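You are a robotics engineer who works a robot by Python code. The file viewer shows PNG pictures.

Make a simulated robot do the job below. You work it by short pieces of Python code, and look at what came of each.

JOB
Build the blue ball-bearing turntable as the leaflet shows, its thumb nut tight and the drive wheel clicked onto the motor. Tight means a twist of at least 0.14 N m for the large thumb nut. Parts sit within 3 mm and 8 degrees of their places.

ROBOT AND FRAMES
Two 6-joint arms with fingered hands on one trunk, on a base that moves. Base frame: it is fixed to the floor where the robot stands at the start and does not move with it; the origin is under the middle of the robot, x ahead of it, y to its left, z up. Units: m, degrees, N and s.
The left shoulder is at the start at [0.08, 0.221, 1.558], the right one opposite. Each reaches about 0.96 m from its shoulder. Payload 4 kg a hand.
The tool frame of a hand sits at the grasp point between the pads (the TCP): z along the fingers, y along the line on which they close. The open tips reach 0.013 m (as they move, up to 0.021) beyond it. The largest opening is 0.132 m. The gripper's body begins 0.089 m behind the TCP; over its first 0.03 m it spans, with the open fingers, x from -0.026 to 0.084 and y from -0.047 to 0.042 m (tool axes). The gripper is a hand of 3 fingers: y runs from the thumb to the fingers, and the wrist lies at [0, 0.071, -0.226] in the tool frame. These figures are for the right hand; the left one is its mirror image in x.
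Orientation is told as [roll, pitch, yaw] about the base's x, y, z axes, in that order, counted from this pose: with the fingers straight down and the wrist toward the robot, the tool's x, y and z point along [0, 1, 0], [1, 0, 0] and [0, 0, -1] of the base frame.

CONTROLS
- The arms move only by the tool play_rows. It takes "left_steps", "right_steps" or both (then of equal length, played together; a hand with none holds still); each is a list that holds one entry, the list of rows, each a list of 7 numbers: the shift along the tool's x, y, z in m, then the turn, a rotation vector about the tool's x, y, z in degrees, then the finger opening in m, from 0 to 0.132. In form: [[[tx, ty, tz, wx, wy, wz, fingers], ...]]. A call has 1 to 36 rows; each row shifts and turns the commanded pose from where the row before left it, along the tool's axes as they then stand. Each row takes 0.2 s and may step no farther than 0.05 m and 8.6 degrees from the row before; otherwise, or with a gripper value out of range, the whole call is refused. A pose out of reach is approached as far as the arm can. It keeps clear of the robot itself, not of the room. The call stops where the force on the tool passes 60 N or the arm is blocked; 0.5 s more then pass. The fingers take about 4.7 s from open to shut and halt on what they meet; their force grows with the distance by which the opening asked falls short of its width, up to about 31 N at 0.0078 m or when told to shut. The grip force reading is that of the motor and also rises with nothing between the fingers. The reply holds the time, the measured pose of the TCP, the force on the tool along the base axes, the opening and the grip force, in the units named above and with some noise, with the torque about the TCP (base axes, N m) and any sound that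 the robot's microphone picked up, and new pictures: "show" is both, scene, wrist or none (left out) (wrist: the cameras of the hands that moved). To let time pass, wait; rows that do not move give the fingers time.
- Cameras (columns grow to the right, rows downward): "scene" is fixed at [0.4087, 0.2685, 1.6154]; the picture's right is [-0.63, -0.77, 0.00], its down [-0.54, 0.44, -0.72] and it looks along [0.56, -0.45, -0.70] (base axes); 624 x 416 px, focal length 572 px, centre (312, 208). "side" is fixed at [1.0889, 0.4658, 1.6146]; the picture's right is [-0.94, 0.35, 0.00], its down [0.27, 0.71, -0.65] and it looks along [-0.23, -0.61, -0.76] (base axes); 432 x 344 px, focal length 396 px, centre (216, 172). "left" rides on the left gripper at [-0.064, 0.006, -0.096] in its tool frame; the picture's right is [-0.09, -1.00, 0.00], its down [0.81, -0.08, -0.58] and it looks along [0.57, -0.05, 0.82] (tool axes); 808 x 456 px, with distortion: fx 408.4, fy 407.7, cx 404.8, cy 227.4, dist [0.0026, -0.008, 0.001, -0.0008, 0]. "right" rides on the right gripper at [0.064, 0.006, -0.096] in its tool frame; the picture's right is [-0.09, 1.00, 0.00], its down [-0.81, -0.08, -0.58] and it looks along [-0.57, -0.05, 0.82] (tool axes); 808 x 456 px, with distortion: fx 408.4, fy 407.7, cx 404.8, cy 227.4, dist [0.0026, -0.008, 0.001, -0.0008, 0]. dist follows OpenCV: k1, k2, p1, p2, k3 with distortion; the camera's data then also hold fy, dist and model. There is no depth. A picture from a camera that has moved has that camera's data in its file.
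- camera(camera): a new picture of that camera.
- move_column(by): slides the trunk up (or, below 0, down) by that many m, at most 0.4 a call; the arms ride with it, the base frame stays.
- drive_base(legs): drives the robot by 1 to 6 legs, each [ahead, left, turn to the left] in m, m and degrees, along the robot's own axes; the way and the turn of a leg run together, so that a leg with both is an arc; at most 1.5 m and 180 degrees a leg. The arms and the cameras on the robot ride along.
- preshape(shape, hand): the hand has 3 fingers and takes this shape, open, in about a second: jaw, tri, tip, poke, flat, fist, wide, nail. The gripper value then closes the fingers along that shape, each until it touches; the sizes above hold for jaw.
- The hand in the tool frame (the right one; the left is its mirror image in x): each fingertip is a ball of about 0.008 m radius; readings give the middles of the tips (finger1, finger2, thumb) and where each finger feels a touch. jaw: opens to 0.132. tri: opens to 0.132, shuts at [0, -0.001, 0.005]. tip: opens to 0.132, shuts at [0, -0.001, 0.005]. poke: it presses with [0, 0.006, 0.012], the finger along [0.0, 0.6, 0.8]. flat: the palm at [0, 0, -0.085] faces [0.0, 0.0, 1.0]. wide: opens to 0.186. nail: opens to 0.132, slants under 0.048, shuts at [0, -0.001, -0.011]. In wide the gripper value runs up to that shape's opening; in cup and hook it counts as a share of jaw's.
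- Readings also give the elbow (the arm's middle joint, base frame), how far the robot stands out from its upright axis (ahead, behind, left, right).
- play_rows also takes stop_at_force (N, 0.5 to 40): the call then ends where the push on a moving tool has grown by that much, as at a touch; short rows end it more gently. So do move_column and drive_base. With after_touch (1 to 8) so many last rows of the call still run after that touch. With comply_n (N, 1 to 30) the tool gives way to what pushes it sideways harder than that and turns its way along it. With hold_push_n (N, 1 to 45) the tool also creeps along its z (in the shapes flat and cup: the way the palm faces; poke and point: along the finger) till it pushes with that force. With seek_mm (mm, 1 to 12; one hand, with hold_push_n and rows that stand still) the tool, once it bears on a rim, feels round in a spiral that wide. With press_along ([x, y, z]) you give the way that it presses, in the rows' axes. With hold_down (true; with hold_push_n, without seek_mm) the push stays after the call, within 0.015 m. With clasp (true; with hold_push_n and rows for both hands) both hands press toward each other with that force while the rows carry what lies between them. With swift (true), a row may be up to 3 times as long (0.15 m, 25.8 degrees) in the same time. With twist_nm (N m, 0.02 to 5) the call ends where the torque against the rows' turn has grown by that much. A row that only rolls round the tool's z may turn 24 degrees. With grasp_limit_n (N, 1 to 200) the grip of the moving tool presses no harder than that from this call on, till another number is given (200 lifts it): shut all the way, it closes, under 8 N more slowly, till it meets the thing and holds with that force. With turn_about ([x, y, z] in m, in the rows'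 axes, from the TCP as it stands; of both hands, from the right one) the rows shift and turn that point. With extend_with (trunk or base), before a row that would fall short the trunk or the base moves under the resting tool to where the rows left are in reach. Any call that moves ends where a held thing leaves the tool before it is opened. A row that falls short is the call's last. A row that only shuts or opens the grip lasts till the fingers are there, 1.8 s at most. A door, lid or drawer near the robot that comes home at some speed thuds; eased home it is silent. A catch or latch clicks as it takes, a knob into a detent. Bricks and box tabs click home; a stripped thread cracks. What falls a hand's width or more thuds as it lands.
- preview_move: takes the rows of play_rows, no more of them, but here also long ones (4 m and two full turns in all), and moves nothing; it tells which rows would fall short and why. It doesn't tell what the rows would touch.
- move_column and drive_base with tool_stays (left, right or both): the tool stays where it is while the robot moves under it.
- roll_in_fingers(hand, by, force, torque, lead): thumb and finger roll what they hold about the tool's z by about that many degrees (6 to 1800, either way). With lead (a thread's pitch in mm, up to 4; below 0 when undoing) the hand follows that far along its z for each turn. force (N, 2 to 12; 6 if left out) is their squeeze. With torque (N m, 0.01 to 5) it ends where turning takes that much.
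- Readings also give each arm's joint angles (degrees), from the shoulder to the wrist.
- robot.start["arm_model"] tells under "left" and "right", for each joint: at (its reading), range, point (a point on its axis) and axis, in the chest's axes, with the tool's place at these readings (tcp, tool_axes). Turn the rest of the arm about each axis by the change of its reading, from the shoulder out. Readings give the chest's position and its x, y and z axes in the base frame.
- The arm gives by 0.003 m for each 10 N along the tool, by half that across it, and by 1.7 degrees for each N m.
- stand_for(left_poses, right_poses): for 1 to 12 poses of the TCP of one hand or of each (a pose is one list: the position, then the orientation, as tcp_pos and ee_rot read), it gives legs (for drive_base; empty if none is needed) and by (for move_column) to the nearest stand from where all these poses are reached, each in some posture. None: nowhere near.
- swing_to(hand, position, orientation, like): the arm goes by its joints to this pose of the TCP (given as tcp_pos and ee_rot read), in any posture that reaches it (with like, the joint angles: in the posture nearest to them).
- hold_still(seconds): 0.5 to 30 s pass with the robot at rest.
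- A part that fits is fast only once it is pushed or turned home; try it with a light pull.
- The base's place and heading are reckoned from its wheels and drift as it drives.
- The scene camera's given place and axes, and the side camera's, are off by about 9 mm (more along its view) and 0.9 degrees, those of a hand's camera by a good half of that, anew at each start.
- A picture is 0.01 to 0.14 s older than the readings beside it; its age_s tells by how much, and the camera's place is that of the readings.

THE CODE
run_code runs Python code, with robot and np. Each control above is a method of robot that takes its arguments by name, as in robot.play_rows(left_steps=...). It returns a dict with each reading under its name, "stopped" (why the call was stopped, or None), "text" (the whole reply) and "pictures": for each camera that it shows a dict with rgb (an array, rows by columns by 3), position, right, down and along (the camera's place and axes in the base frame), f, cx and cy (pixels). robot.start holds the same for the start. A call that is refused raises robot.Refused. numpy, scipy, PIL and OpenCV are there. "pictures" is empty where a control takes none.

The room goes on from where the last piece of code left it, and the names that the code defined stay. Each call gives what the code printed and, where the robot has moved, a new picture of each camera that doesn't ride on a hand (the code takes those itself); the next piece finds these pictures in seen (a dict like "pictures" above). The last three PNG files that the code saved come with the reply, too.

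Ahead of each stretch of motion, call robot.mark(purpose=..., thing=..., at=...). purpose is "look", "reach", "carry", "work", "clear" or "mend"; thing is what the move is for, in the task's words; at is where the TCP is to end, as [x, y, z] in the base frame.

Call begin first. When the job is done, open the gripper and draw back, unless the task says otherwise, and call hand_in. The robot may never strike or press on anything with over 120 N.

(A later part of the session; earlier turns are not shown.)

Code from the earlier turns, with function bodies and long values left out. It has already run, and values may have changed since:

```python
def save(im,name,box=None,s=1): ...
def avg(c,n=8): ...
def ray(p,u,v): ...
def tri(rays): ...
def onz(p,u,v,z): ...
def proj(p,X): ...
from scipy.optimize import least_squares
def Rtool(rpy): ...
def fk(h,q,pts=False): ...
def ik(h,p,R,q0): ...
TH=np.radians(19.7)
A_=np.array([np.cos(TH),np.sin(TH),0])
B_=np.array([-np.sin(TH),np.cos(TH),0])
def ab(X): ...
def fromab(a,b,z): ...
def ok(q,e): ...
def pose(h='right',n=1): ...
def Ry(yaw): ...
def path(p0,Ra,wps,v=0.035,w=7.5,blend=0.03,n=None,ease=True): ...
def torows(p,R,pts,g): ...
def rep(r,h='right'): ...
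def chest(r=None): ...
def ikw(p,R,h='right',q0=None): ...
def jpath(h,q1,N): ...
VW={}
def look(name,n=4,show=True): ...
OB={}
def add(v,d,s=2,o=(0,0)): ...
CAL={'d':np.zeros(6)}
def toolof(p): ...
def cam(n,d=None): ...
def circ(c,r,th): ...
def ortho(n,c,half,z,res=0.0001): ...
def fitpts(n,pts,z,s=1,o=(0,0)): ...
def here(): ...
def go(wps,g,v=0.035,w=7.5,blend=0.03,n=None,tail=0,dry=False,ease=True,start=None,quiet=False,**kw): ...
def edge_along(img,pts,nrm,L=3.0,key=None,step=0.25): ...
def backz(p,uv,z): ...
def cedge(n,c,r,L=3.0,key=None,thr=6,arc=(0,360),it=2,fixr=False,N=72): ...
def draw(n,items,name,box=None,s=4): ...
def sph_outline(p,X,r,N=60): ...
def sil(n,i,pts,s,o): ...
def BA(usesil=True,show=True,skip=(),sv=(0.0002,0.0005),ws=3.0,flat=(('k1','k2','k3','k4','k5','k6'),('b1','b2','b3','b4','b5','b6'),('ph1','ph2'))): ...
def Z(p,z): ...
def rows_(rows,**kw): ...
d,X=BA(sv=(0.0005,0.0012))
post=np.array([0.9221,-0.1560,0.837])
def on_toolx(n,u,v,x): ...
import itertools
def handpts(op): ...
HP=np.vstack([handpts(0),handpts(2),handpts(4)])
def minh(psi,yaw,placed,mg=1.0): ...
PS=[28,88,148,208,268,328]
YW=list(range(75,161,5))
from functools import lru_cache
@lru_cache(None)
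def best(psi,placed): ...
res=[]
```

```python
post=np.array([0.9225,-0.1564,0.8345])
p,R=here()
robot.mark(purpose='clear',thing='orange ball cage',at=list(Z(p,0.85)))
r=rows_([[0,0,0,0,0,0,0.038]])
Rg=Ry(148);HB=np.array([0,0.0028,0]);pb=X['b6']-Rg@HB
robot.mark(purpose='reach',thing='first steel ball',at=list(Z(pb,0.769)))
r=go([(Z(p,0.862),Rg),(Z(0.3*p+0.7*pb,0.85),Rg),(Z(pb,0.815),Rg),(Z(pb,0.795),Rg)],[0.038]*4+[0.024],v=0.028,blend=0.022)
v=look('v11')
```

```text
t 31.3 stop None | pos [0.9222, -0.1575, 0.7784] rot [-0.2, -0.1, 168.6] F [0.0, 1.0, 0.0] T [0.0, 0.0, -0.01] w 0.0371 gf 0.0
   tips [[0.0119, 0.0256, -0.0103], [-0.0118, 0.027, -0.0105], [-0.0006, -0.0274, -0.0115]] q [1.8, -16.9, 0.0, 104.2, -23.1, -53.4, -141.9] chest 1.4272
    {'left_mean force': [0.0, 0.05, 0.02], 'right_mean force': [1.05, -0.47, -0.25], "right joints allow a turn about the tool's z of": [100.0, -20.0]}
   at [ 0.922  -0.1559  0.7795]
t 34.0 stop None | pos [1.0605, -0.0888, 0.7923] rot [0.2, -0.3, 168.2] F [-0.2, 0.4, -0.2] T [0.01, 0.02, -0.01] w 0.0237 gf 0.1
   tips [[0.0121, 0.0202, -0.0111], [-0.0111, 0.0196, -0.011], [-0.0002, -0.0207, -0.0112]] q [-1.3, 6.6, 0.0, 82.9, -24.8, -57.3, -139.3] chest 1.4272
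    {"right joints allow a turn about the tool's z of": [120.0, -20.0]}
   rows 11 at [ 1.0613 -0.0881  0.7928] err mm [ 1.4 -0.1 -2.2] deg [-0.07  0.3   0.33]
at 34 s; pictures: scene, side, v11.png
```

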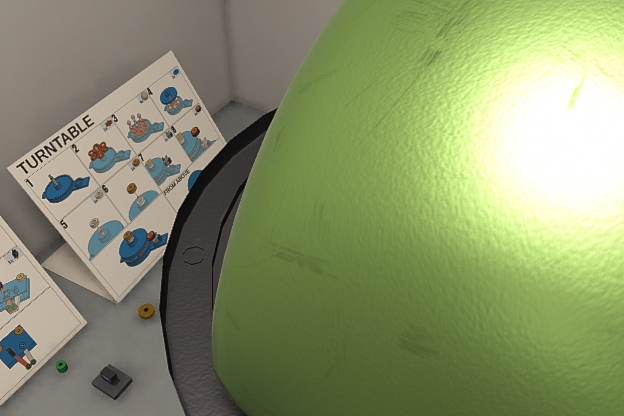

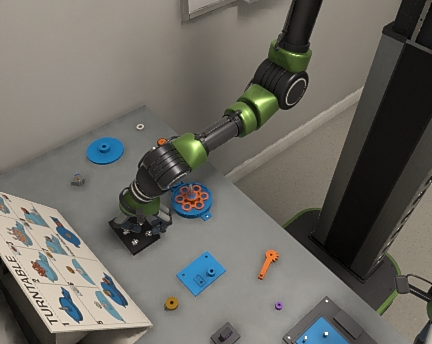

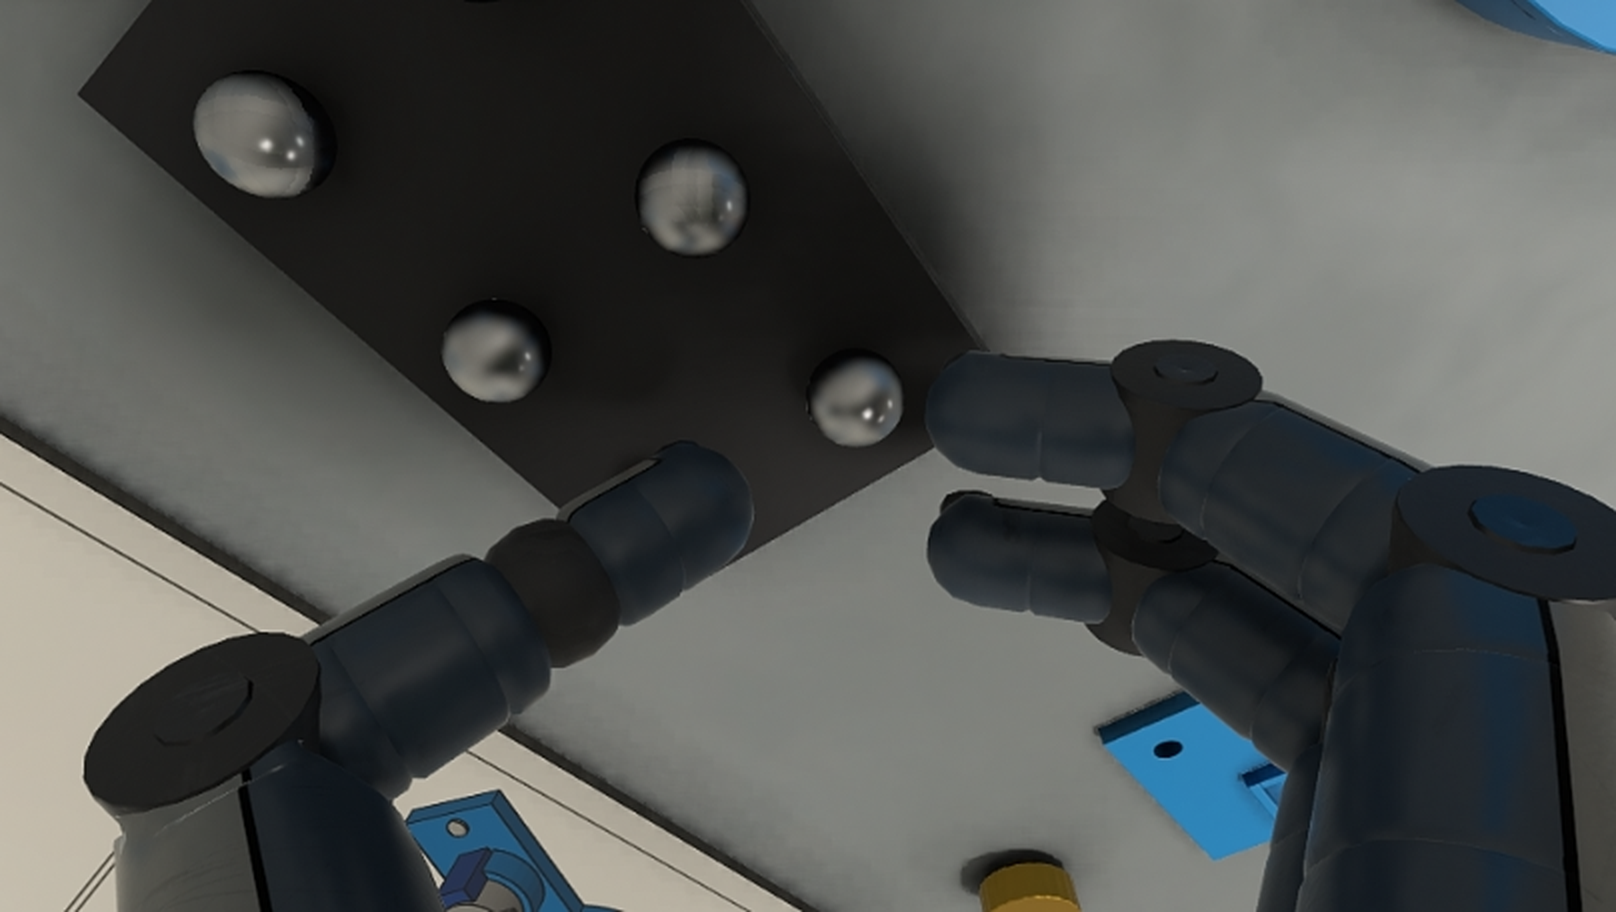

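```python
add('v11',{'b1':(266,135),'b4':(691,198),'b3':(497,350),'b6':(854,398),'tray3':(78,94),'ph1':(1168,749),'pc1':(1216,861)})
OB['ph2']['v11']=OB['ph1'].pop('v11');OB['pc3']['v11']=OB['pc1'].pop('v11');add('v11',{'pc2':(1099,741)})
for k in ['ph2','pc2','pc3','b6']: print(k,proj(cam('v11'),X[k])*2)
add('v9',{'ph1':(932,837),'pc1':(943,802),'b2':(64,538)})
d,X=BA(sv=(0.0005,0.0012));CAL['d']=d
for k in ['post','b1','b2','b3','b4','b5','b6','k1','nut','tray2','tray3','ph1']: print(k,X[k])
p=cam('v11');draw('v11',[sph_outline(p,onz(p,*OB[k]['v11'],X[k][2]),0.008) for k in ['b1','b3','b4','b6']],'a.png',(80,20,480,240),4)
t,R=toolof(VW['v11']);print(R.T@(onz(p,*OB['b6']['v11'],X['b6'][2])-t))
```

```text
ph2 [[1169.8896  746.6874]]
pc2 [[1108.1651  741.1191]]
pc3 [[1221.4406  858.8639]]
b6 [[857.9987 396.0183]]
d [ 4.4922 -3.955  -3.005   1.8908  4.5159 -0.7455  8.3228  9.3349] sd [0.6384 0.4437 0.788  2.1029 1.8326 1.7683 0.2993 0.3249]
v0 (0.26, [], array([-0.13,  0.53,  0.21, -0.31,  0.08,  0.46]))
v1 (0.2, [], array([-0.62, -0.93, -0.15, -0.28, -0.19, -0.15]))
v10 (0.02, [], array([ 0.1 ,  0.15,  0.17,  0.1 ,  0.06, -0.03]))
v11 (0.23, [], array([ 0.28,  0.35,  0.04,  0.28,  1.23, -0.93]))
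v2 (0.21, [], array([ 0.18, -0.15, -0.32,  0.22,  0.16,  0.65]))
v3 (0.16, [], array([-0.5 , -0.38, -0.32, -0.66, -0.33,  0.13]))
v4 (0.12, [], array([-0.08,  0.8 , -0.26, -0.32,  0.58, -0.52]))
v5 (0.09, [], array([-0.32,  0.  , -0.01, -0.16,  0.14, -0.05]))
v7 (0.17, [], array([ 0.59, -0.01,  0.88,  1.08, -0.04,  0.57]))
v8 (0.44, ['pc2'], array([ 0.21,  0.11, -0.3 , -0.89, -0.75,  0.11]))
v9 (0.1, [], array([ 0.05, -0.24,  0.24,  1.03, -0.53, -0.21]))
('v2', 0) [-2.7 -1.3 -0.1  1.3  3.5]
('v2', 1) [-0.3  0.   0.9  0.4  0.2]
('v2', 2) [ 0.5  0.3 -0.1  0.2  0.4  0.1  0.4]
('v1', 2) [0.2 0.6 0.7 1.2 1.3]
('v1', 0) [ 0.2 -0.1 -0.6 -0.6]
('v1', 1) [0.6 1.8 1.7 1.4]
post [ 0.9227 -0.1559  0.8336]
b1 [ 1.1211 -0.1498  0.7784]
b2 [ 1.0836 -0.163   0.7784]
b3 [ 1.108  -0.1122  0.7784]
b4 [ 1.0705 -0.1254  0.7783]
b5 [ 1.0954 -0.074   0.7783]
b6 [ 1.0573 -0.0874  0.7783]
k1 [ 0.832  -0.0208  0.767 ]
nut [1.0543 0.1018 0.7741]
tray2 [ 1.1063 -0.0484  0.7718]
tray3 [ 1.1468 -0.1618  0.7713]
ph1 [0.943  0.0178 0.7653]
[-0.0002  0.0035  0.0145]
at 34 s; pictures: a.png
```

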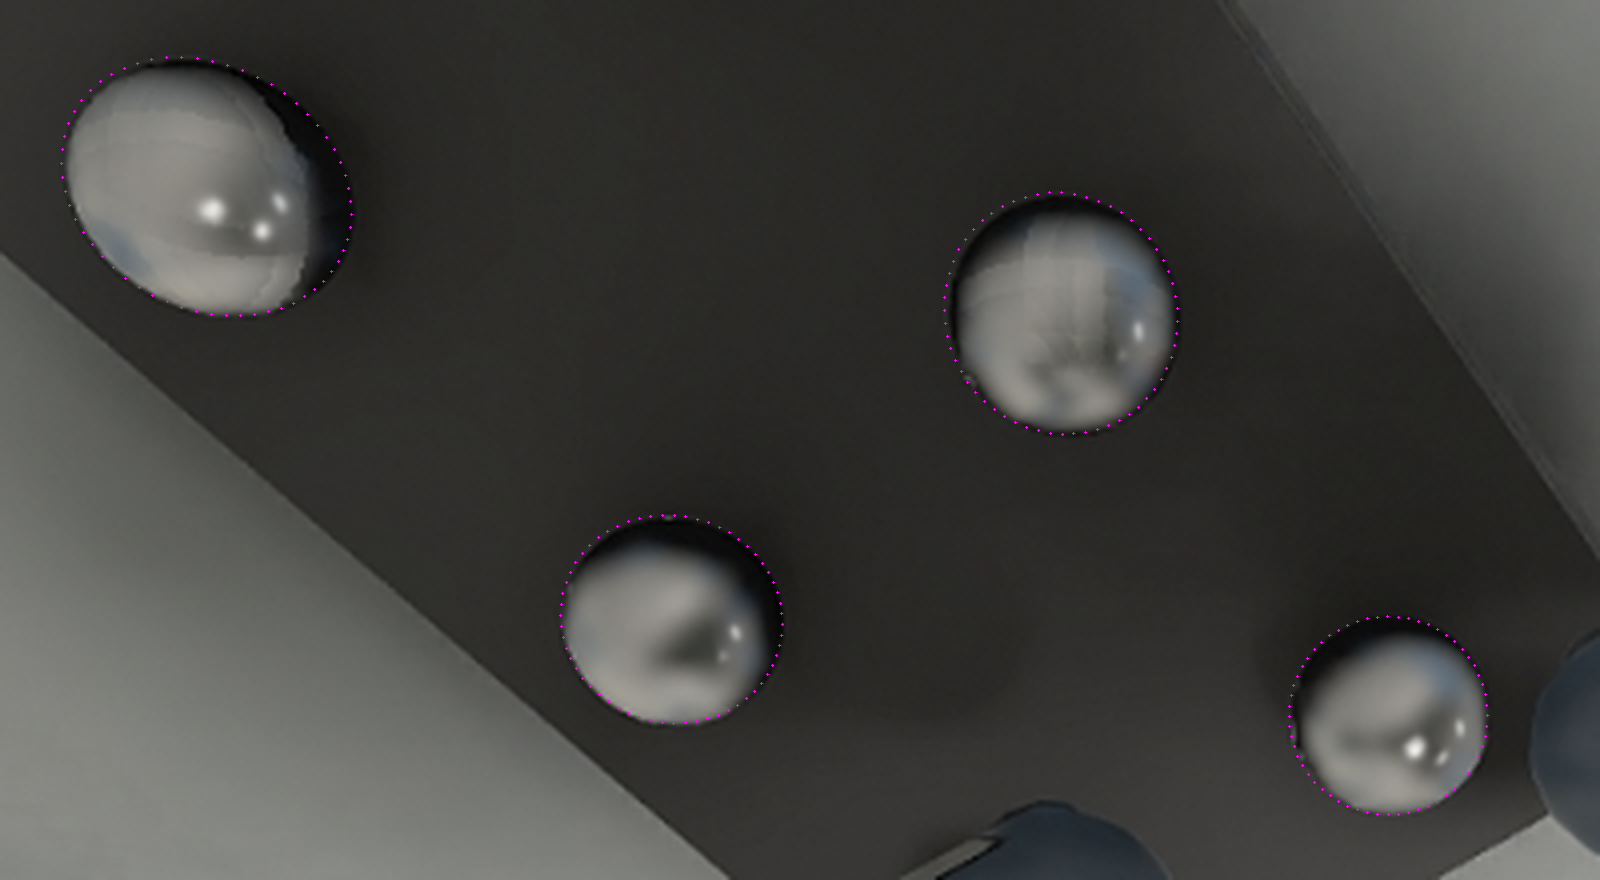

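```python
g=0.024
r=rows_([[0,0.0007,0.005,0,0,0,g]]+[[0,0,0.005,0,0,0,g]]*2+[[0,0,0.004,0,0,0,g],[0,0,0.002,0,0,0,g],[0,0,0.0015,0,0,0,g]],stop_at_force=2.5)
v=look('v12')
```

```text
t 35.7 stop None | pos [1.0598, -0.0889, 0.7703] rot [0.4, 0.1, 168.0] F [0.5, 0.4, 1.1] T [0.03, 0.0, 0.0] w 0.0238 gf 0.0
   tips [[0.0121, 0.0202, -0.0111], [-0.0111, 0.0196, -0.011], [-0.0002, -0.0207, -0.0112]] q [-1.6, 6.9, 0.0, 78.8, -26.6, -53.7, -136.8] chest 1.4272
    {'right_touch': [None, None, [-0.0039, -0.0185, -0.0013]], "right joints allow a turn about the tool's z of": [320.0, -20.0]}
   at [ 1.0601 -0.0891  0.7709]
at 36 s; pictures: scene, side, v12.png
```

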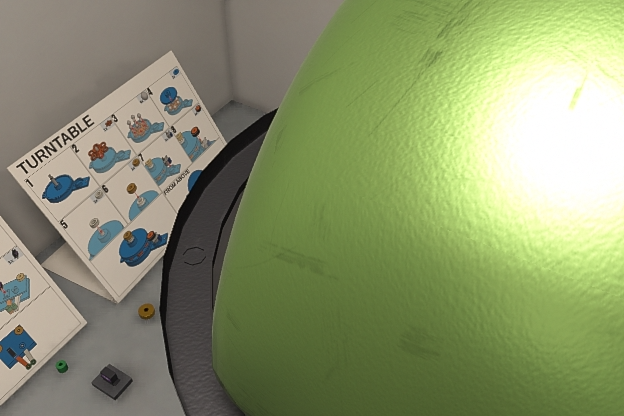

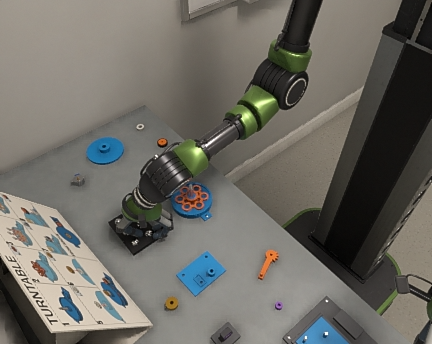

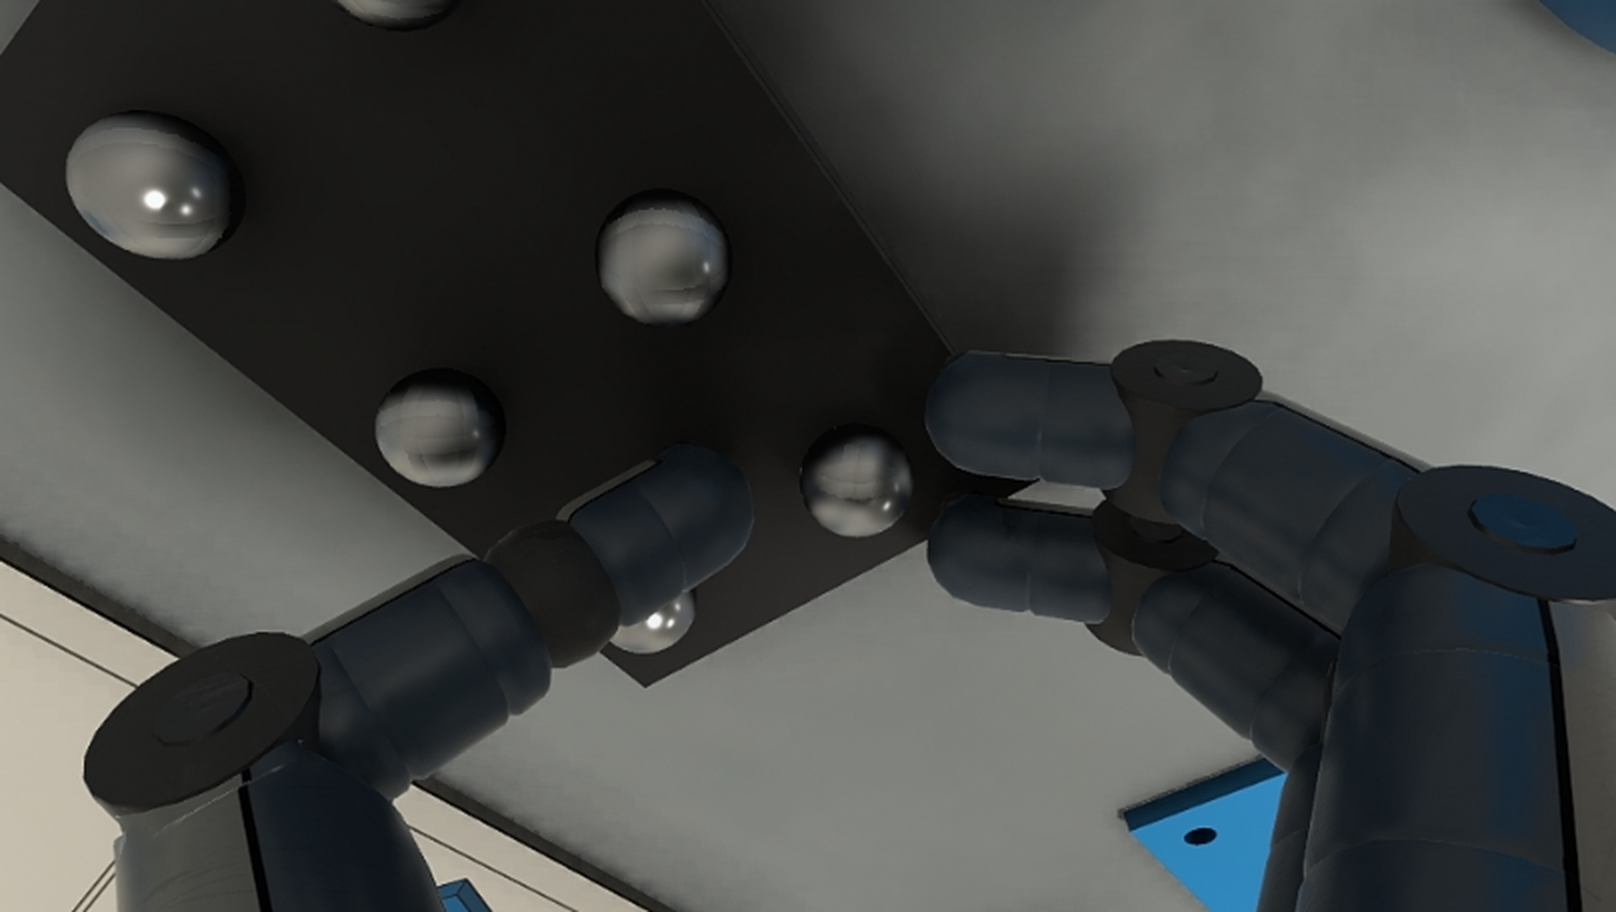

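```python
r=rows_([[0,0,0,0,0,0,0.0]],grasp_limit_n=5)
v=look('v13')
```

```text
t 37.3 stop None | pos [1.0594, -0.0891, 0.7699] rot [0.4, 0.0, 168.0] F [-0.4, 0.1, 0.1] T [0.01, -0.02, 0.0] w 0.007 gf 4.1
   tips [[0.0113, 0.0096, -0.0113], [-0.0118, 0.011, -0.0101], [0.0, -0.0121, -0.013]] q [-1.6, 6.8, 0.0, 78.8, -26.6, -53.7, -136.8] chest 1.4271
    {'left_mean force': [0.09, -0.16, 0.02], 'right_mean force': [0.04, 0.15, 1.05], 'right_touch': [[0.0058, 0.007, -0.0095], [-0.007, 0.0072, -0.0092], [0.0003, -0.0043, -0.0098]], "right joints allow a turn about the tool's z of": [320.0, -20.0]}
   at [ 1.0596 -0.0892  0.7705]
at 37 s; pictures: scene, side, v13.png
```

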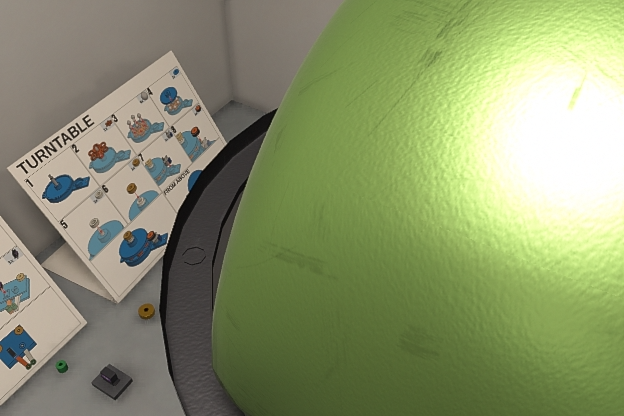

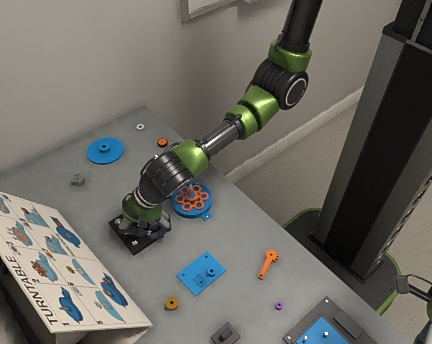

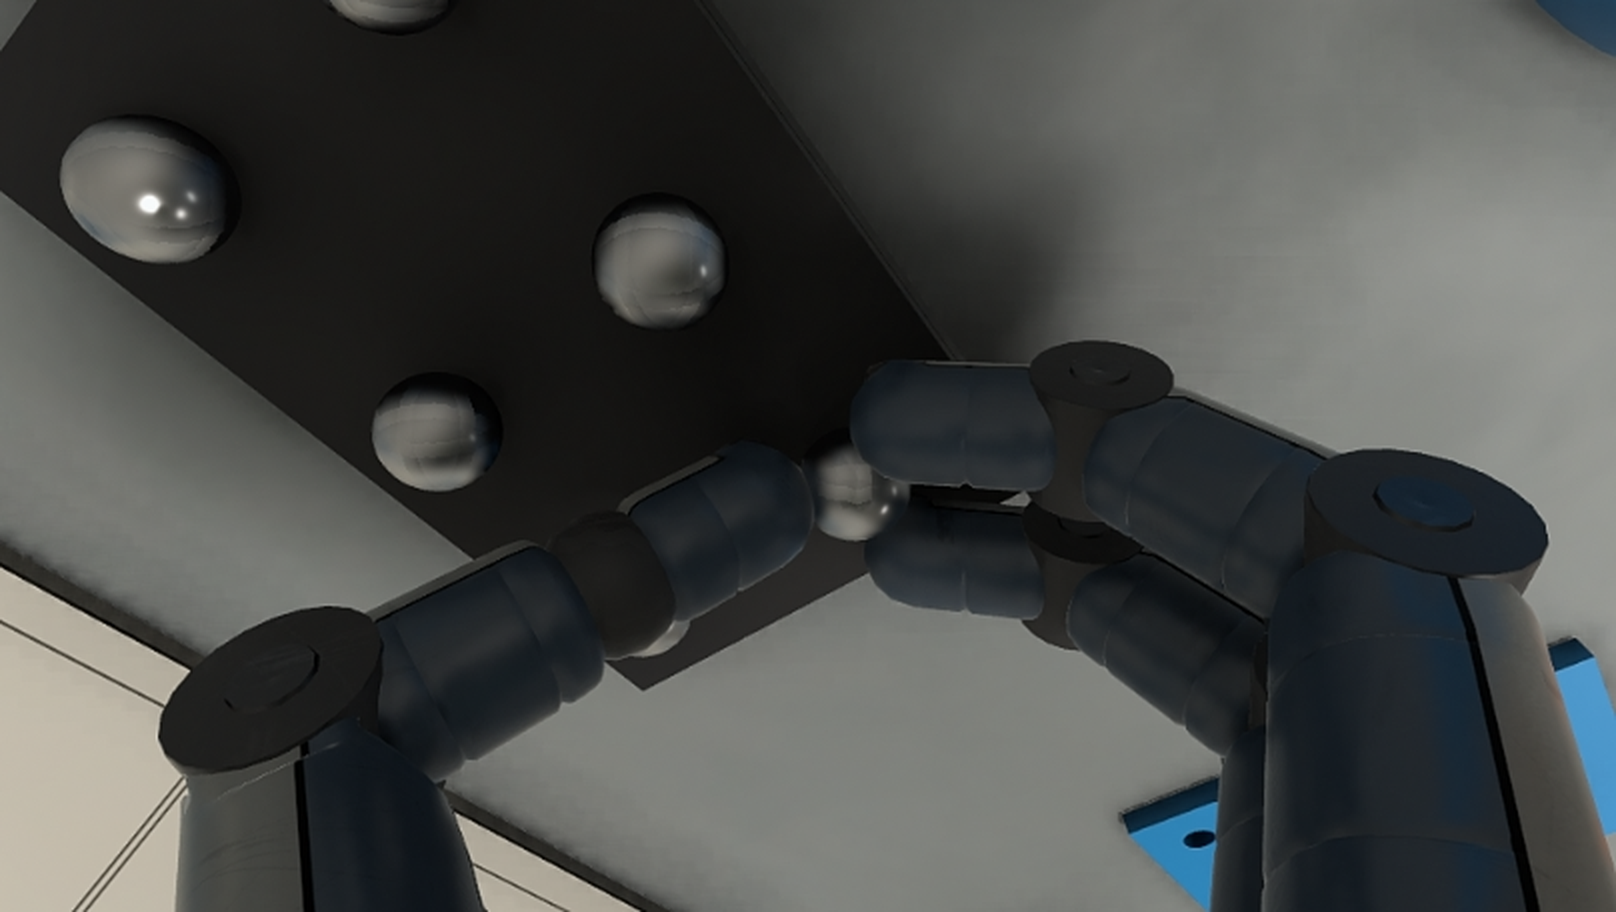

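```python
def dirv(a): return np.cos(np.radians(a))*A_+np.sin(np.radians(a))*B_
def postclear(wps,op=4,**kw):
    p,R=here();H_=handpts(op);T=np.c_[H_[:,0],H_[:,1]+2.8,-11-H_[:,2]]/1000;m=9
    for q,Q in path(p,R,wps,v=0.004,w=2,**kw):
        Y=q+T@Q.T;d=np.hypot(np.maximum(np.linalg.norm((Y-post)[:,:2],axis=1)-0.006,0),np.maximum(Y[:,2]-post[2],0))-H_[:,3]/1000;m=min(m,d.min())
    return round(m,4)
p,_=here();Rg=Ry(149);pk=post+0.032*dirv(88);pp=pk-Rg@HB
wps=[(Z(p,0.815),Rg),(Z(pp,0.825),Rg),(Z(pp,0.803),Rg)];print(postclear(wps))
assert postclear(wps)>0.005
robot.mark(purpose='carry',thing='first steel ball',at=list(Z(pp,0.783)))
r=go(wps,0.0,v=0.025)
v=look('v14')
```

```text
0.0131
t 39.9 stop None | pos [0.9166, -0.1259, 0.8034] rot [-0.2, 0.0, 168.6] F [0.0, 0.1, 0.0] T [0.0, -0.01, 0.01] w 0.0059 gf 4.6
   tips [[0.0113, 0.0096, -0.0113], [-0.0122, 0.0107, -0.0107], [0.0, -0.0121, -0.013]] q [-5.2, -16.2, 0.0, 107.9, -26.2, -60.4, -136.6] chest 1.4272
    {'right_touch': [[0.0058, 0.0071, -0.0092], [-0.0072, 0.0068, -0.0089], [0.0003, -0.005, -0.01]], "right joints allow a turn about the tool's z of": [80.0, -20.0]}
   rows 10 at [ 0.9163 -0.1236  0.8033] err mm [0.8 2.9 0.3] deg [ 0.09  0.17 -0.13]
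at 40 s; pictures: scene, side, v14.png
```

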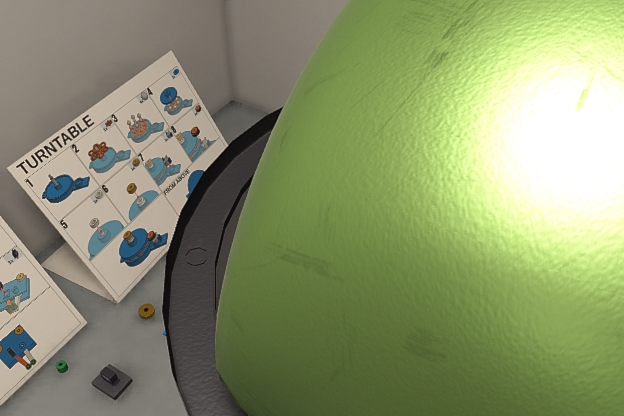

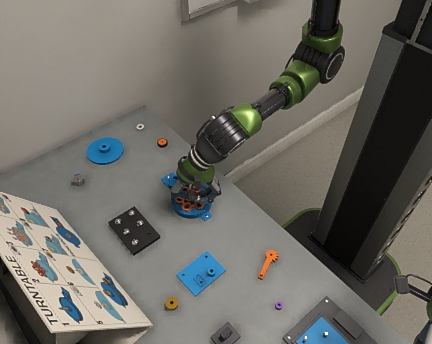

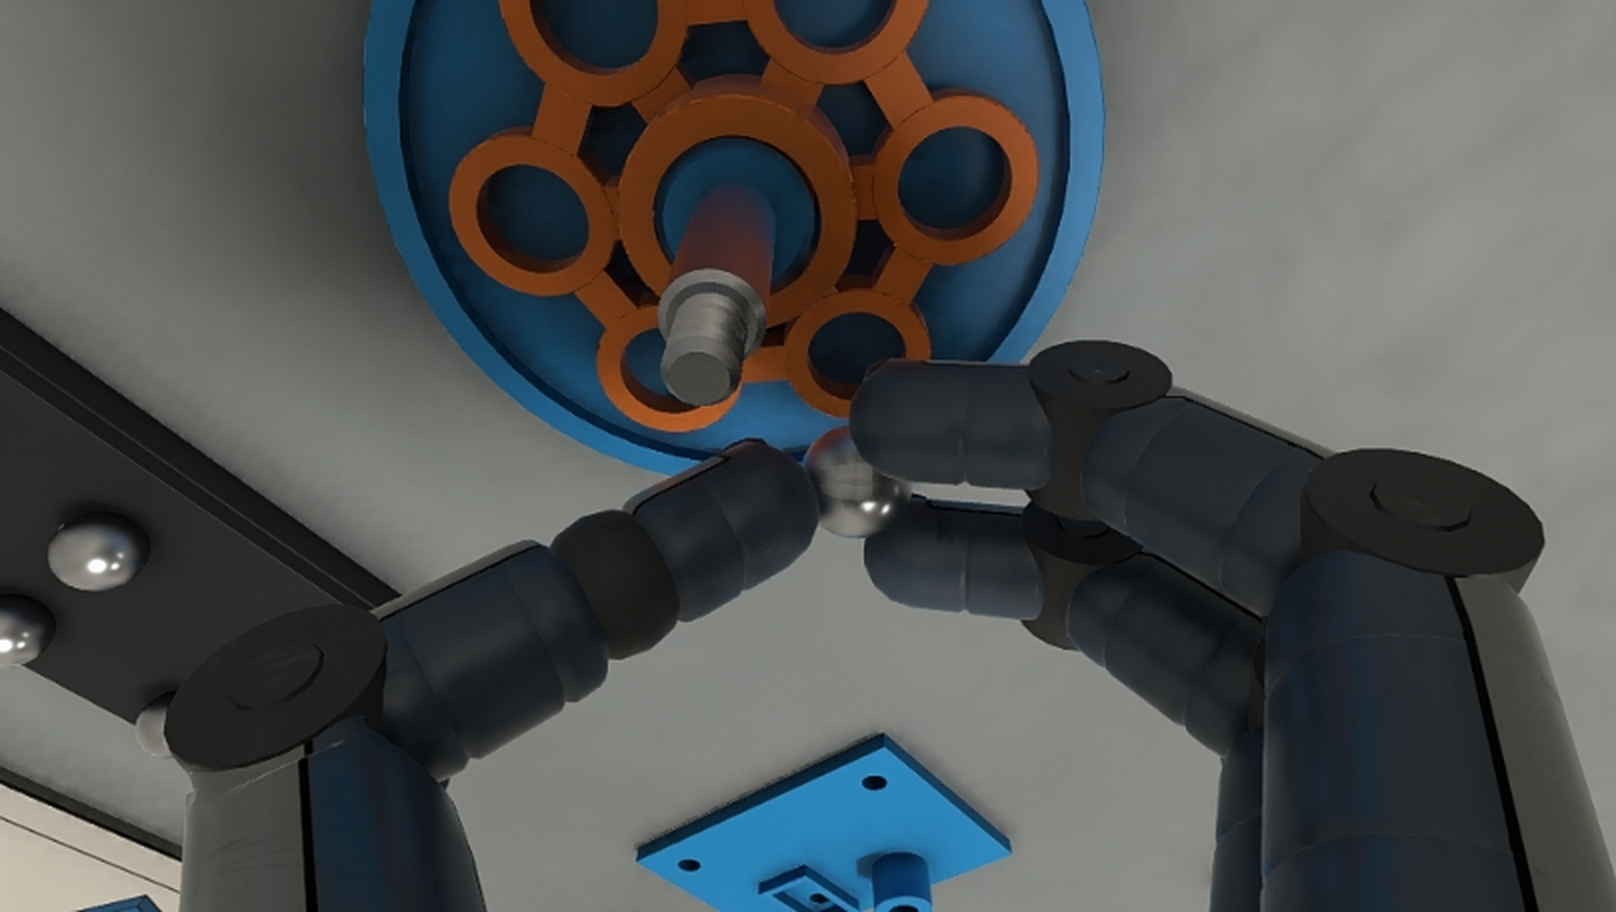

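```python
CG={'x':np.array([post[0],post[1],0.782,28.0])}
def cagefit(n,x0=None,show=True):
    p=cam(n);x=np.array(CG['x'] if x0 is None else x0,float);im=p['rgb'];ch=(im[...,0]-im[...,2])/(im.sum(2)+30)*255;ch=np.maximum(ch,-10);im3=np.dstack([ch]*3)
    th=np.linspace(0,2*np.pi,36,endpoint=False)
    def cen(x): return [x[:3]+0.032*dirv(x[3]+60*k) for k in range(6)]
    for L in (9,4,2):
        E=[];K=[];RR=[]
        for k,c in enumerate(cen(x)):
            for rad,sg in ((0.0084,1),(0.0126,-1)):
                Xc=circ(c,rad,th);out=(Xc-c)/rad;tc=p['position']-Xc;tc/=np.linalg.norm(tc,axis=1)[:,None]
                vis=sg*np.sum(out*tc,1)>0.0
                if sg<0: vis&=(out@dirv(x[3]+60*k))>-0.1
                a=proj(p,Xc);nr=proj(p,circ(c,rad,th+0.01))-a;nr=np.c_[nr[:,1],-nr[:,0]];nr/=np.linalg.norm(nr,axis=1)[:,None]
                if np.mean(np.sum(nr*(a-proj(p,c)),1))<0:nr=-nr
                if not vis.any(): continue
                e,m=edge_along(im3,a[vis],nr[vis],L,(sg,0,0));e=e[m>18];E+=list(e);K+=[k]*len(e);RR+=[rad]*len(e)
        E=np.array(E);RR=np.array(RR)
        f=least_squares(lambda x:(np.linalg.norm((backz(p,E,x[2])-np.array(cen(x))[K])[:,:2],axis=1)-RR-x[4]*np.sign(RR-0.01))/0.0003,np.r_[x[:4],0],loss='cauchy',f_scale=1.5 if L>5 else 0.5,x_scale=[1e-3,1e-3,1e-3,1,1e-3]);x=f.x[:4]
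    good=np.abs(f.fun)<1;print('cage',x,'edge bias',round(f.x[4],5),good.sum(),'/',len(E))
    if show: draw(n,[(c,0.0084) for c in cen(x)]+[E[good]],n+'.png',(140,0,740,400),2.5)
    return x,cen(x)
def intool(n,u,v,zt):
    t,R=toolof(VW[n]);o,d=ray(cam(n),u,v);o=R.T@(o-t);d=R.T@d;return o+d*(zt-o[2])/d[2]
x,cs=cagefit('v14');t,R=toolof(VW['v14'])
print(R.T@(cs[1]-t),intool('v14',857/2,483/2,-0.0072))
```

```text
cage [ 0.9215 -0.1549  0.7783 28.5605] edge bias 0.00016 122 / 124
[0.0019 0.0045 0.0251] [-0.001   0.0028 -0.0072]
at 40 s; pictures: v14.png
```

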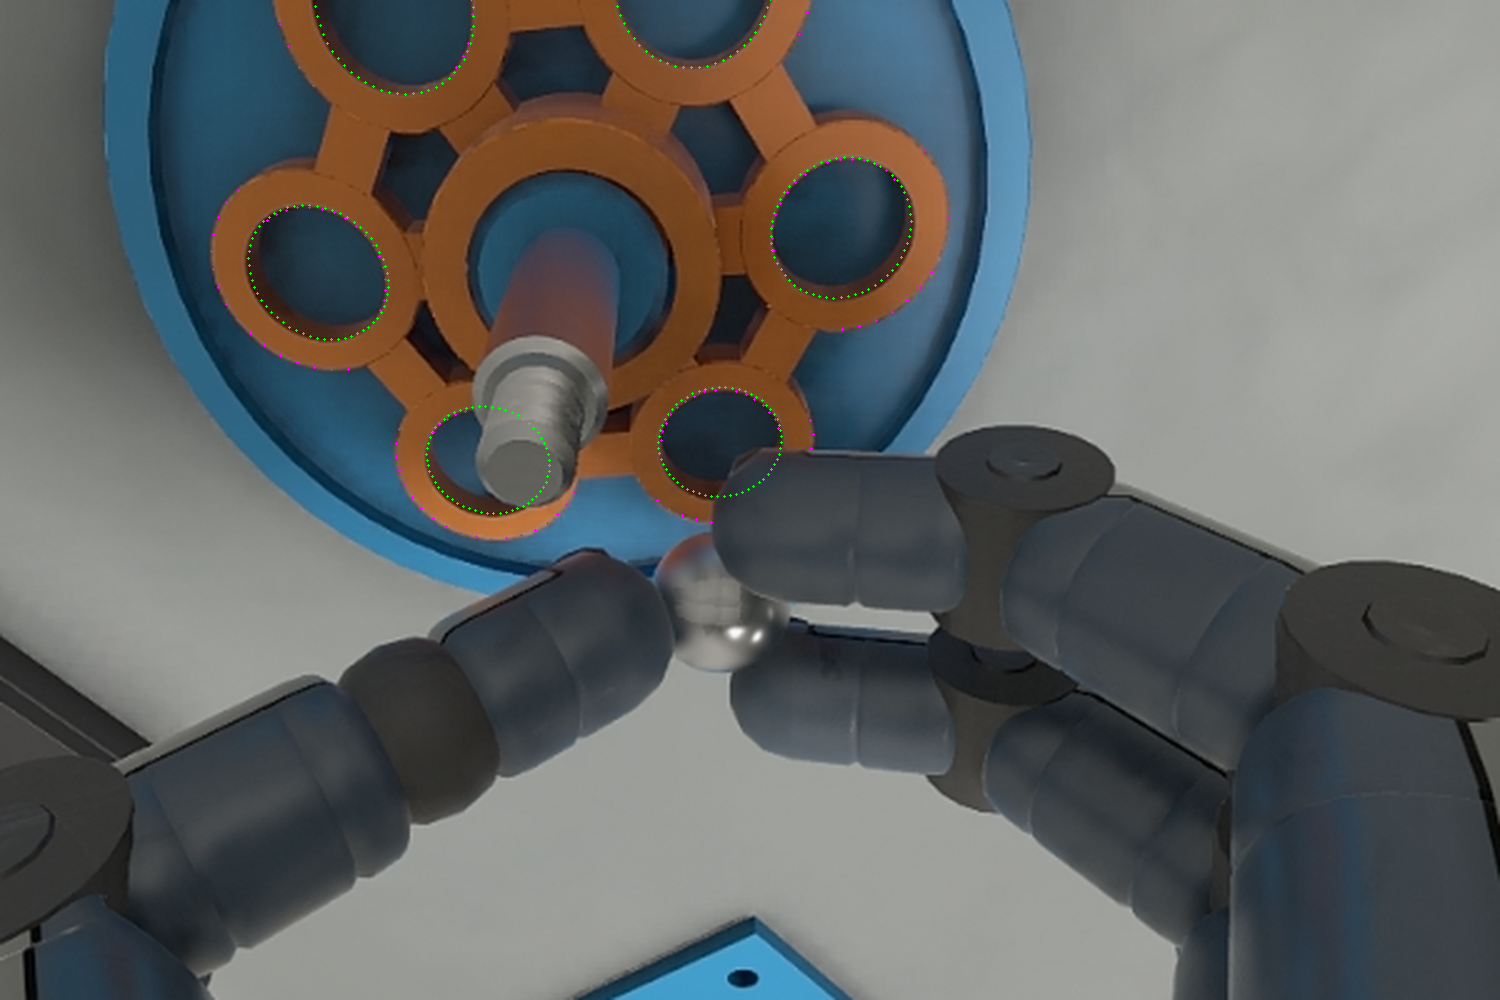

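```python
CG['x']=x
def down(dx,dy,dz,g,f=2.5,**kw):
    w=np.array([0.2,0.22,0.22,0.2,0.11,0.05]);l=np.array([0.5,0.35,0.15,0,0,0])
    return rows_([[dx*a,dy*a,dz*b,0,0,0,g] for a,b in zip(l,w)],stop_at_force=f,**kw)
r=down(0.0025,0.0017,0.0243,0.0)
v=look('v15',show=False);x,cs=cagefit('v15');t,R=toolof(VW['v15']);print(R.T@(cs[1]-t))
```

```text
t 41.6 stop None | pos [0.9129, -0.1284, 0.7796] rot [-0.2, 0.0, 168.6] F [0.5, -0.8, -1.1] T [-0.04, -0.01, 0.0] w 0.006 gf 4.7
   tips [[0.0113, 0.0096, -0.0113], [-0.0122, 0.0107, -0.0107], [0.0, -0.0121, -0.013]] q [-4.8, -16.4, 0.0, 104.0, -27.1, -56.6, -134.8] chest 1.4272
    {'right_touch': [[0.0058, 0.0071, -0.0096], [-0.007, 0.007, -0.0096], [0.0002, -0.004, -0.0099]], "right joints allow a turn about the tool's z of": [90.0, -20.0]}
   at [ 0.9134 -0.1266  0.7798]
cage [ 0.9214 -0.1546  0.779  28.4827] edge bias 0.00015 102 / 105
[-0.0019  0.0024  0.0007]
at 42 s; pictures: scene, side, v15.png
```

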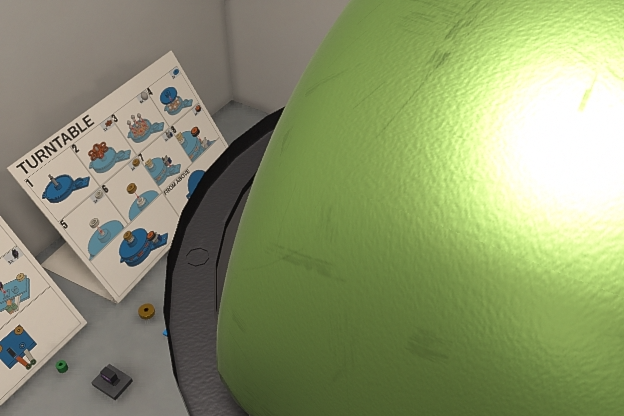

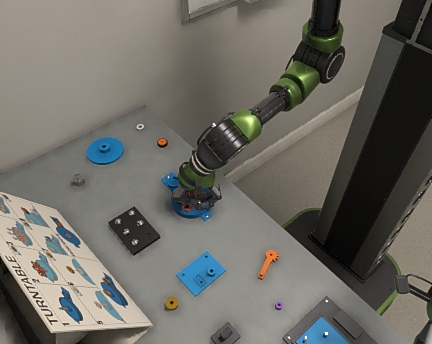

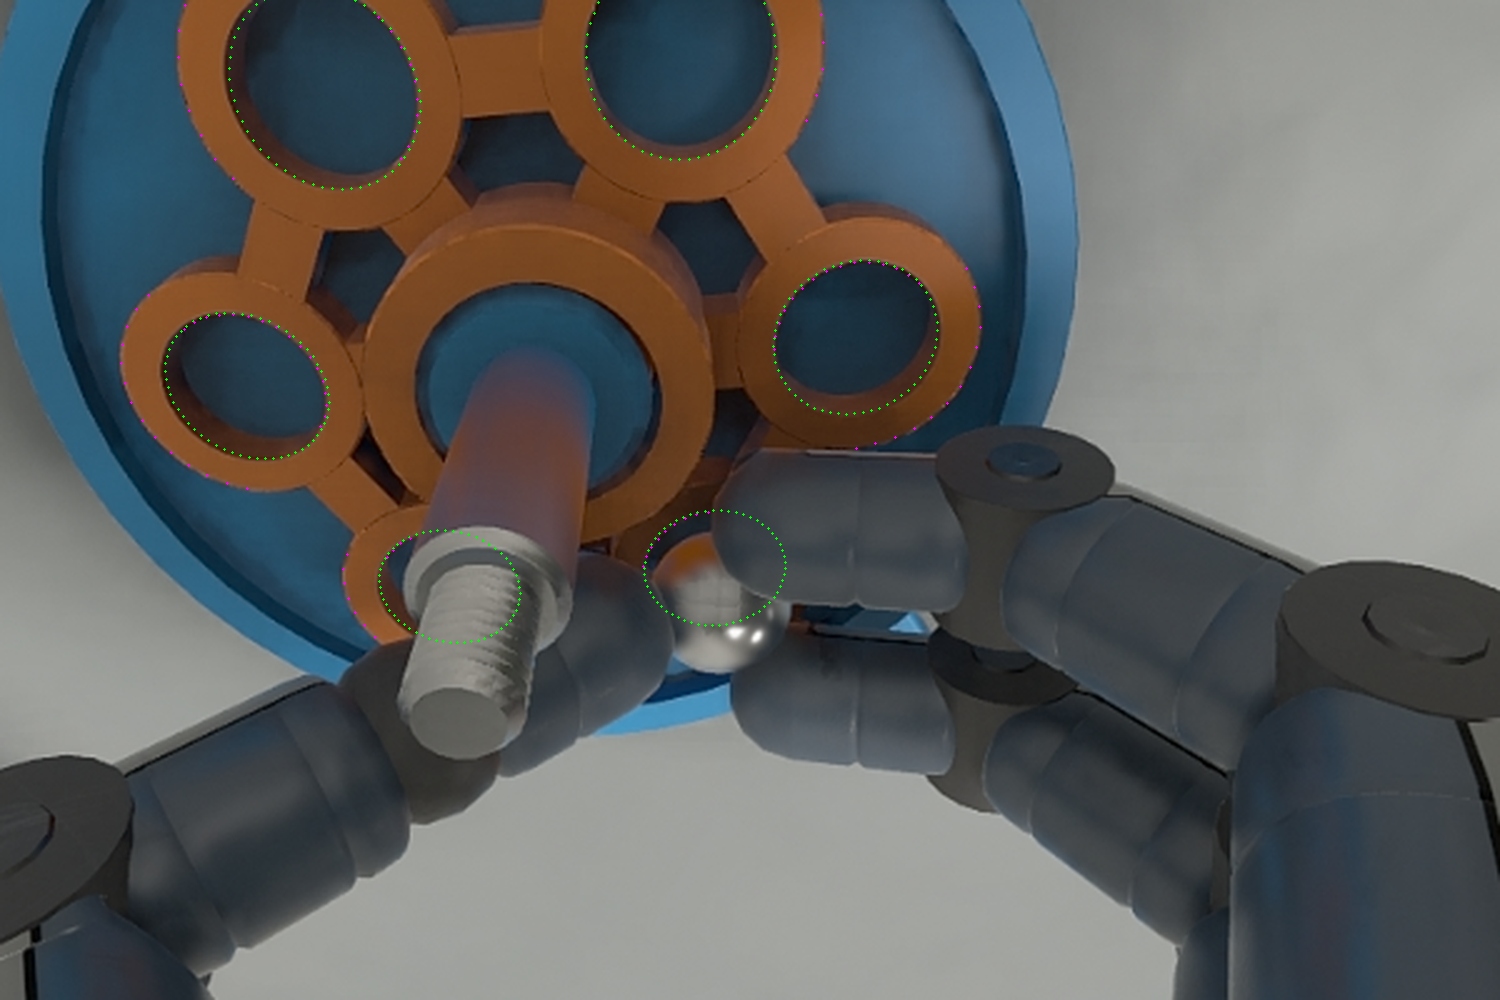

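```python
p,_=here();robot.mark(purpose='clear',thing='first steel ball',at=list(Z(p,0.82)))
r=rows_([[0,0,0,0,0,0,0.016]])
v=look('v16')
```

```text
t 42.5 stop None | pos [0.9137, -0.1281, 0.7792] rot [-0.2, 0.0, 168.6] F [-0.5, -0.2, 0.4] T [-0.01, -0.02, 0.0] w 0.0151 gf 0.1
   tips [[0.012, 0.0155, -0.0109], [-0.0127, 0.0159, -0.0102], [-0.0003, -0.017, -0.0128]] q [-5.0, -16.3, 0.0, 103.8, -27.2, -56.6, -134.6] chest 1.4272
    {'left_mean force': [-0.02, -0.13, -0.06], 'right_mean force': [0.05, 0.09, -0.15], "right joints allow a turn about the tool's z of": [90.0, -20.0]}
   at [ 0.9133 -0.1262  0.7792]
at 43 s; pictures: scene, side, v16.png
```

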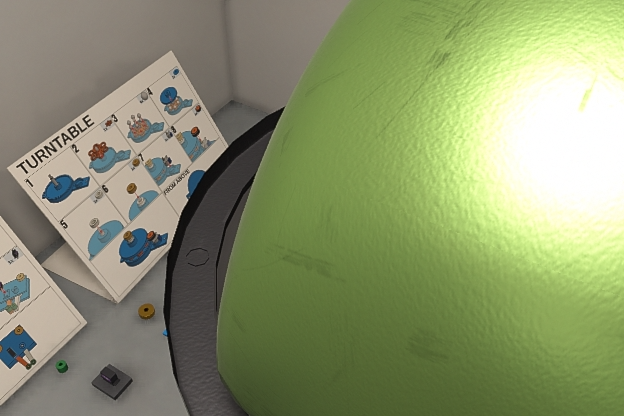

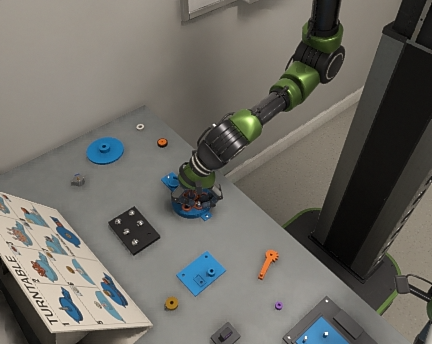

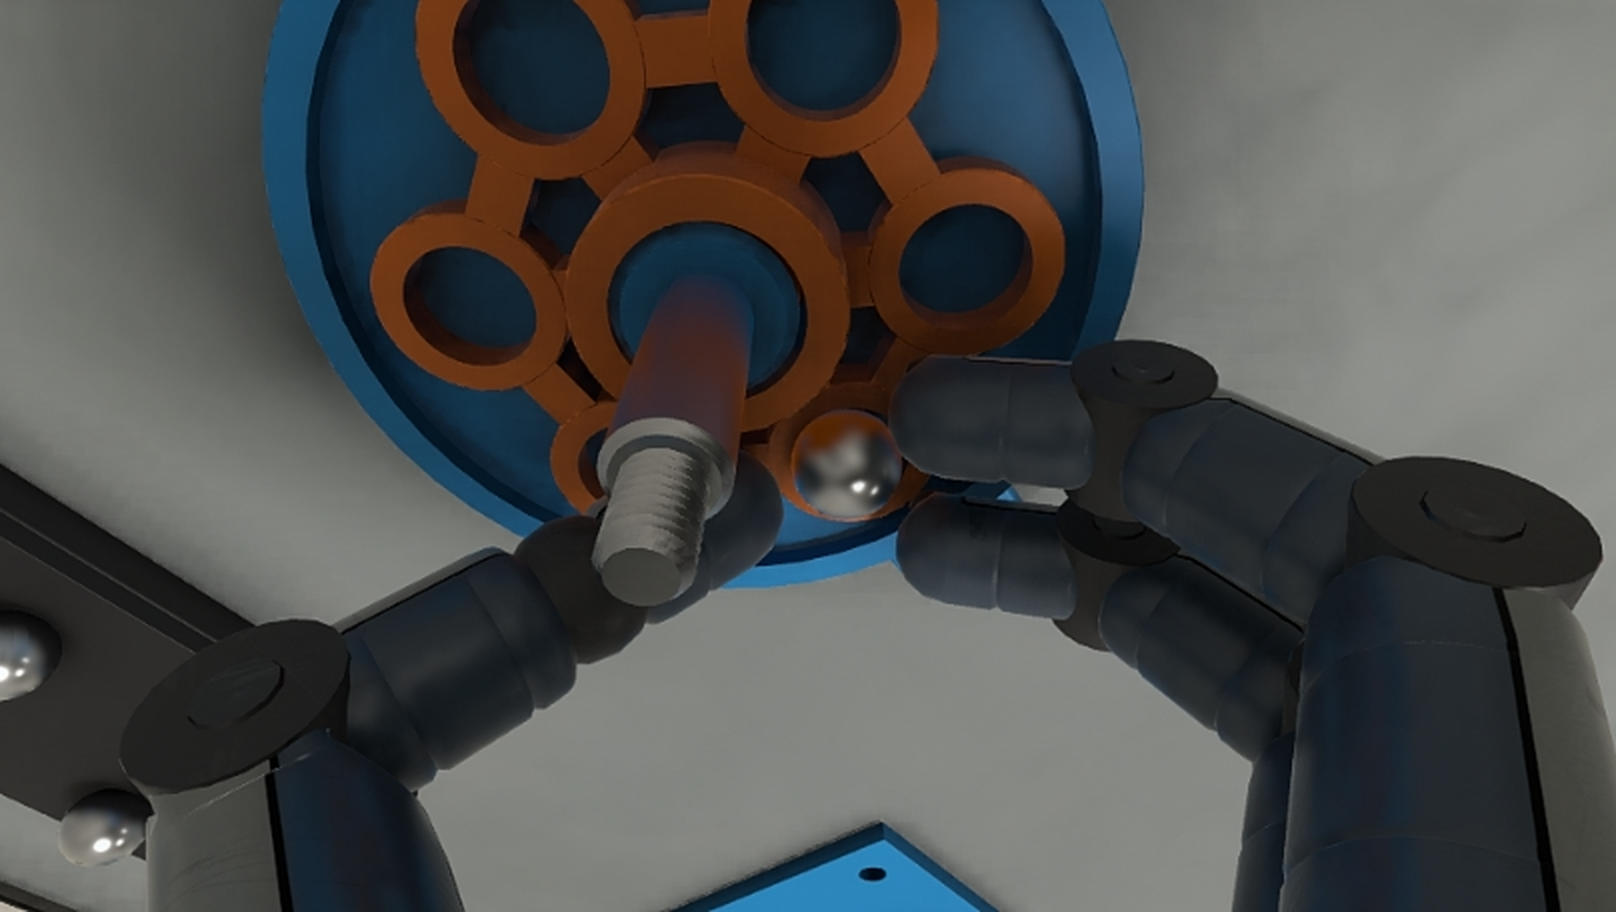

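```python
def ballfit(n,X0,L=9):
    p=cam(n);c=np.array(X0,float);im=np.log(p['rgb']+8)*50
    for L_ in (L,4,2):
        o=proj(p,sph_outline(p,c,0.0079,60));nr=o-proj(p,c);nr/=np.linalg.norm(nr,axis=1)[:,None];k=nr[:,1]>-0.1
        e,m=edge_along(im,o[k],nr[k],L_,(-.33,-.33,-.33));e=e[m>6];dirs=backz(p,e,None)
        def f(x):
            v=np.r_[x,c[2]]-p['position'];D_=np.linalg.norm(v);return (np.arccos(dirs@v/D_)-np.arcsin(0.0078/D_))*408
        s=least_squares(f,c[:2],loss='cauchy',f_scale=0.7,x_scale=1e-3);c[:2]=s.x
    draw(n,[sph_outline(p,c,0.008)],n+'.png',(140,0,740,400),2)
    t,R=toolof(VW[n]);print('ball',c,(np.abs(s.fun)<1).sum(),len(e),'tool',R.T@(c-t));return R.T@(c-t)
def reachball(b,yaw,name,n,zt=0.825,via=None):
    p,R=here();Rg=Ry(yaw);pb=X[b]-Rg@HB
    wps=[(Z(p,zt),R)]+(via or [])+[(Z(pb,0.82),Rg),(Z(pb,0.794),Rg)];c=postclear(wps,op=6);print('clear',c);assert c>0.005
    robot.mark(purpose='reach',thing=name,at=list(Z(pb,0.771)))
    go(wps,[0.016,0.016,0.016,0.022],v=0.028);look(n,show=False);return ballfit(n,X[b])
bt=reachball('b2',86,'second steel ball','v17',via=[(Z(post+0.075*dirv(35),0.835),Ry(135))])
```

```text
clear 0.0129
t 45.8 stop None | pos [1.0848, -0.1689, 0.7946] rot [0.1, 0.0, 105.8] F [0.5, 0.2, 0.6] T [0.01, 0.01, 0.0] w 0.0218 gf 0.1
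   tips [[0.0111, 0.0186, -0.0107], [-0.0115, 0.0187, -0.0113], [0.0005, -0.0197, -0.0118]] q [4.8, 16.6, 0.0, 69.7, -40.1, -86.8, -87.9] chest 1.4283
    {"right joints allow a turn about the tool's z of": [70.0, -70.0]}
   rows 14 at [ 1.085  -0.167   0.7937] err mm [ 0.6 -1.3 -0.3] deg [0.1  0.02 0.  ]
ball [ 1.084  -0.1619  0.7784] 29 32 tool [-0.0004  0.0052  0.0153]
at 46 s; pictures: scene, side, v17.png
```

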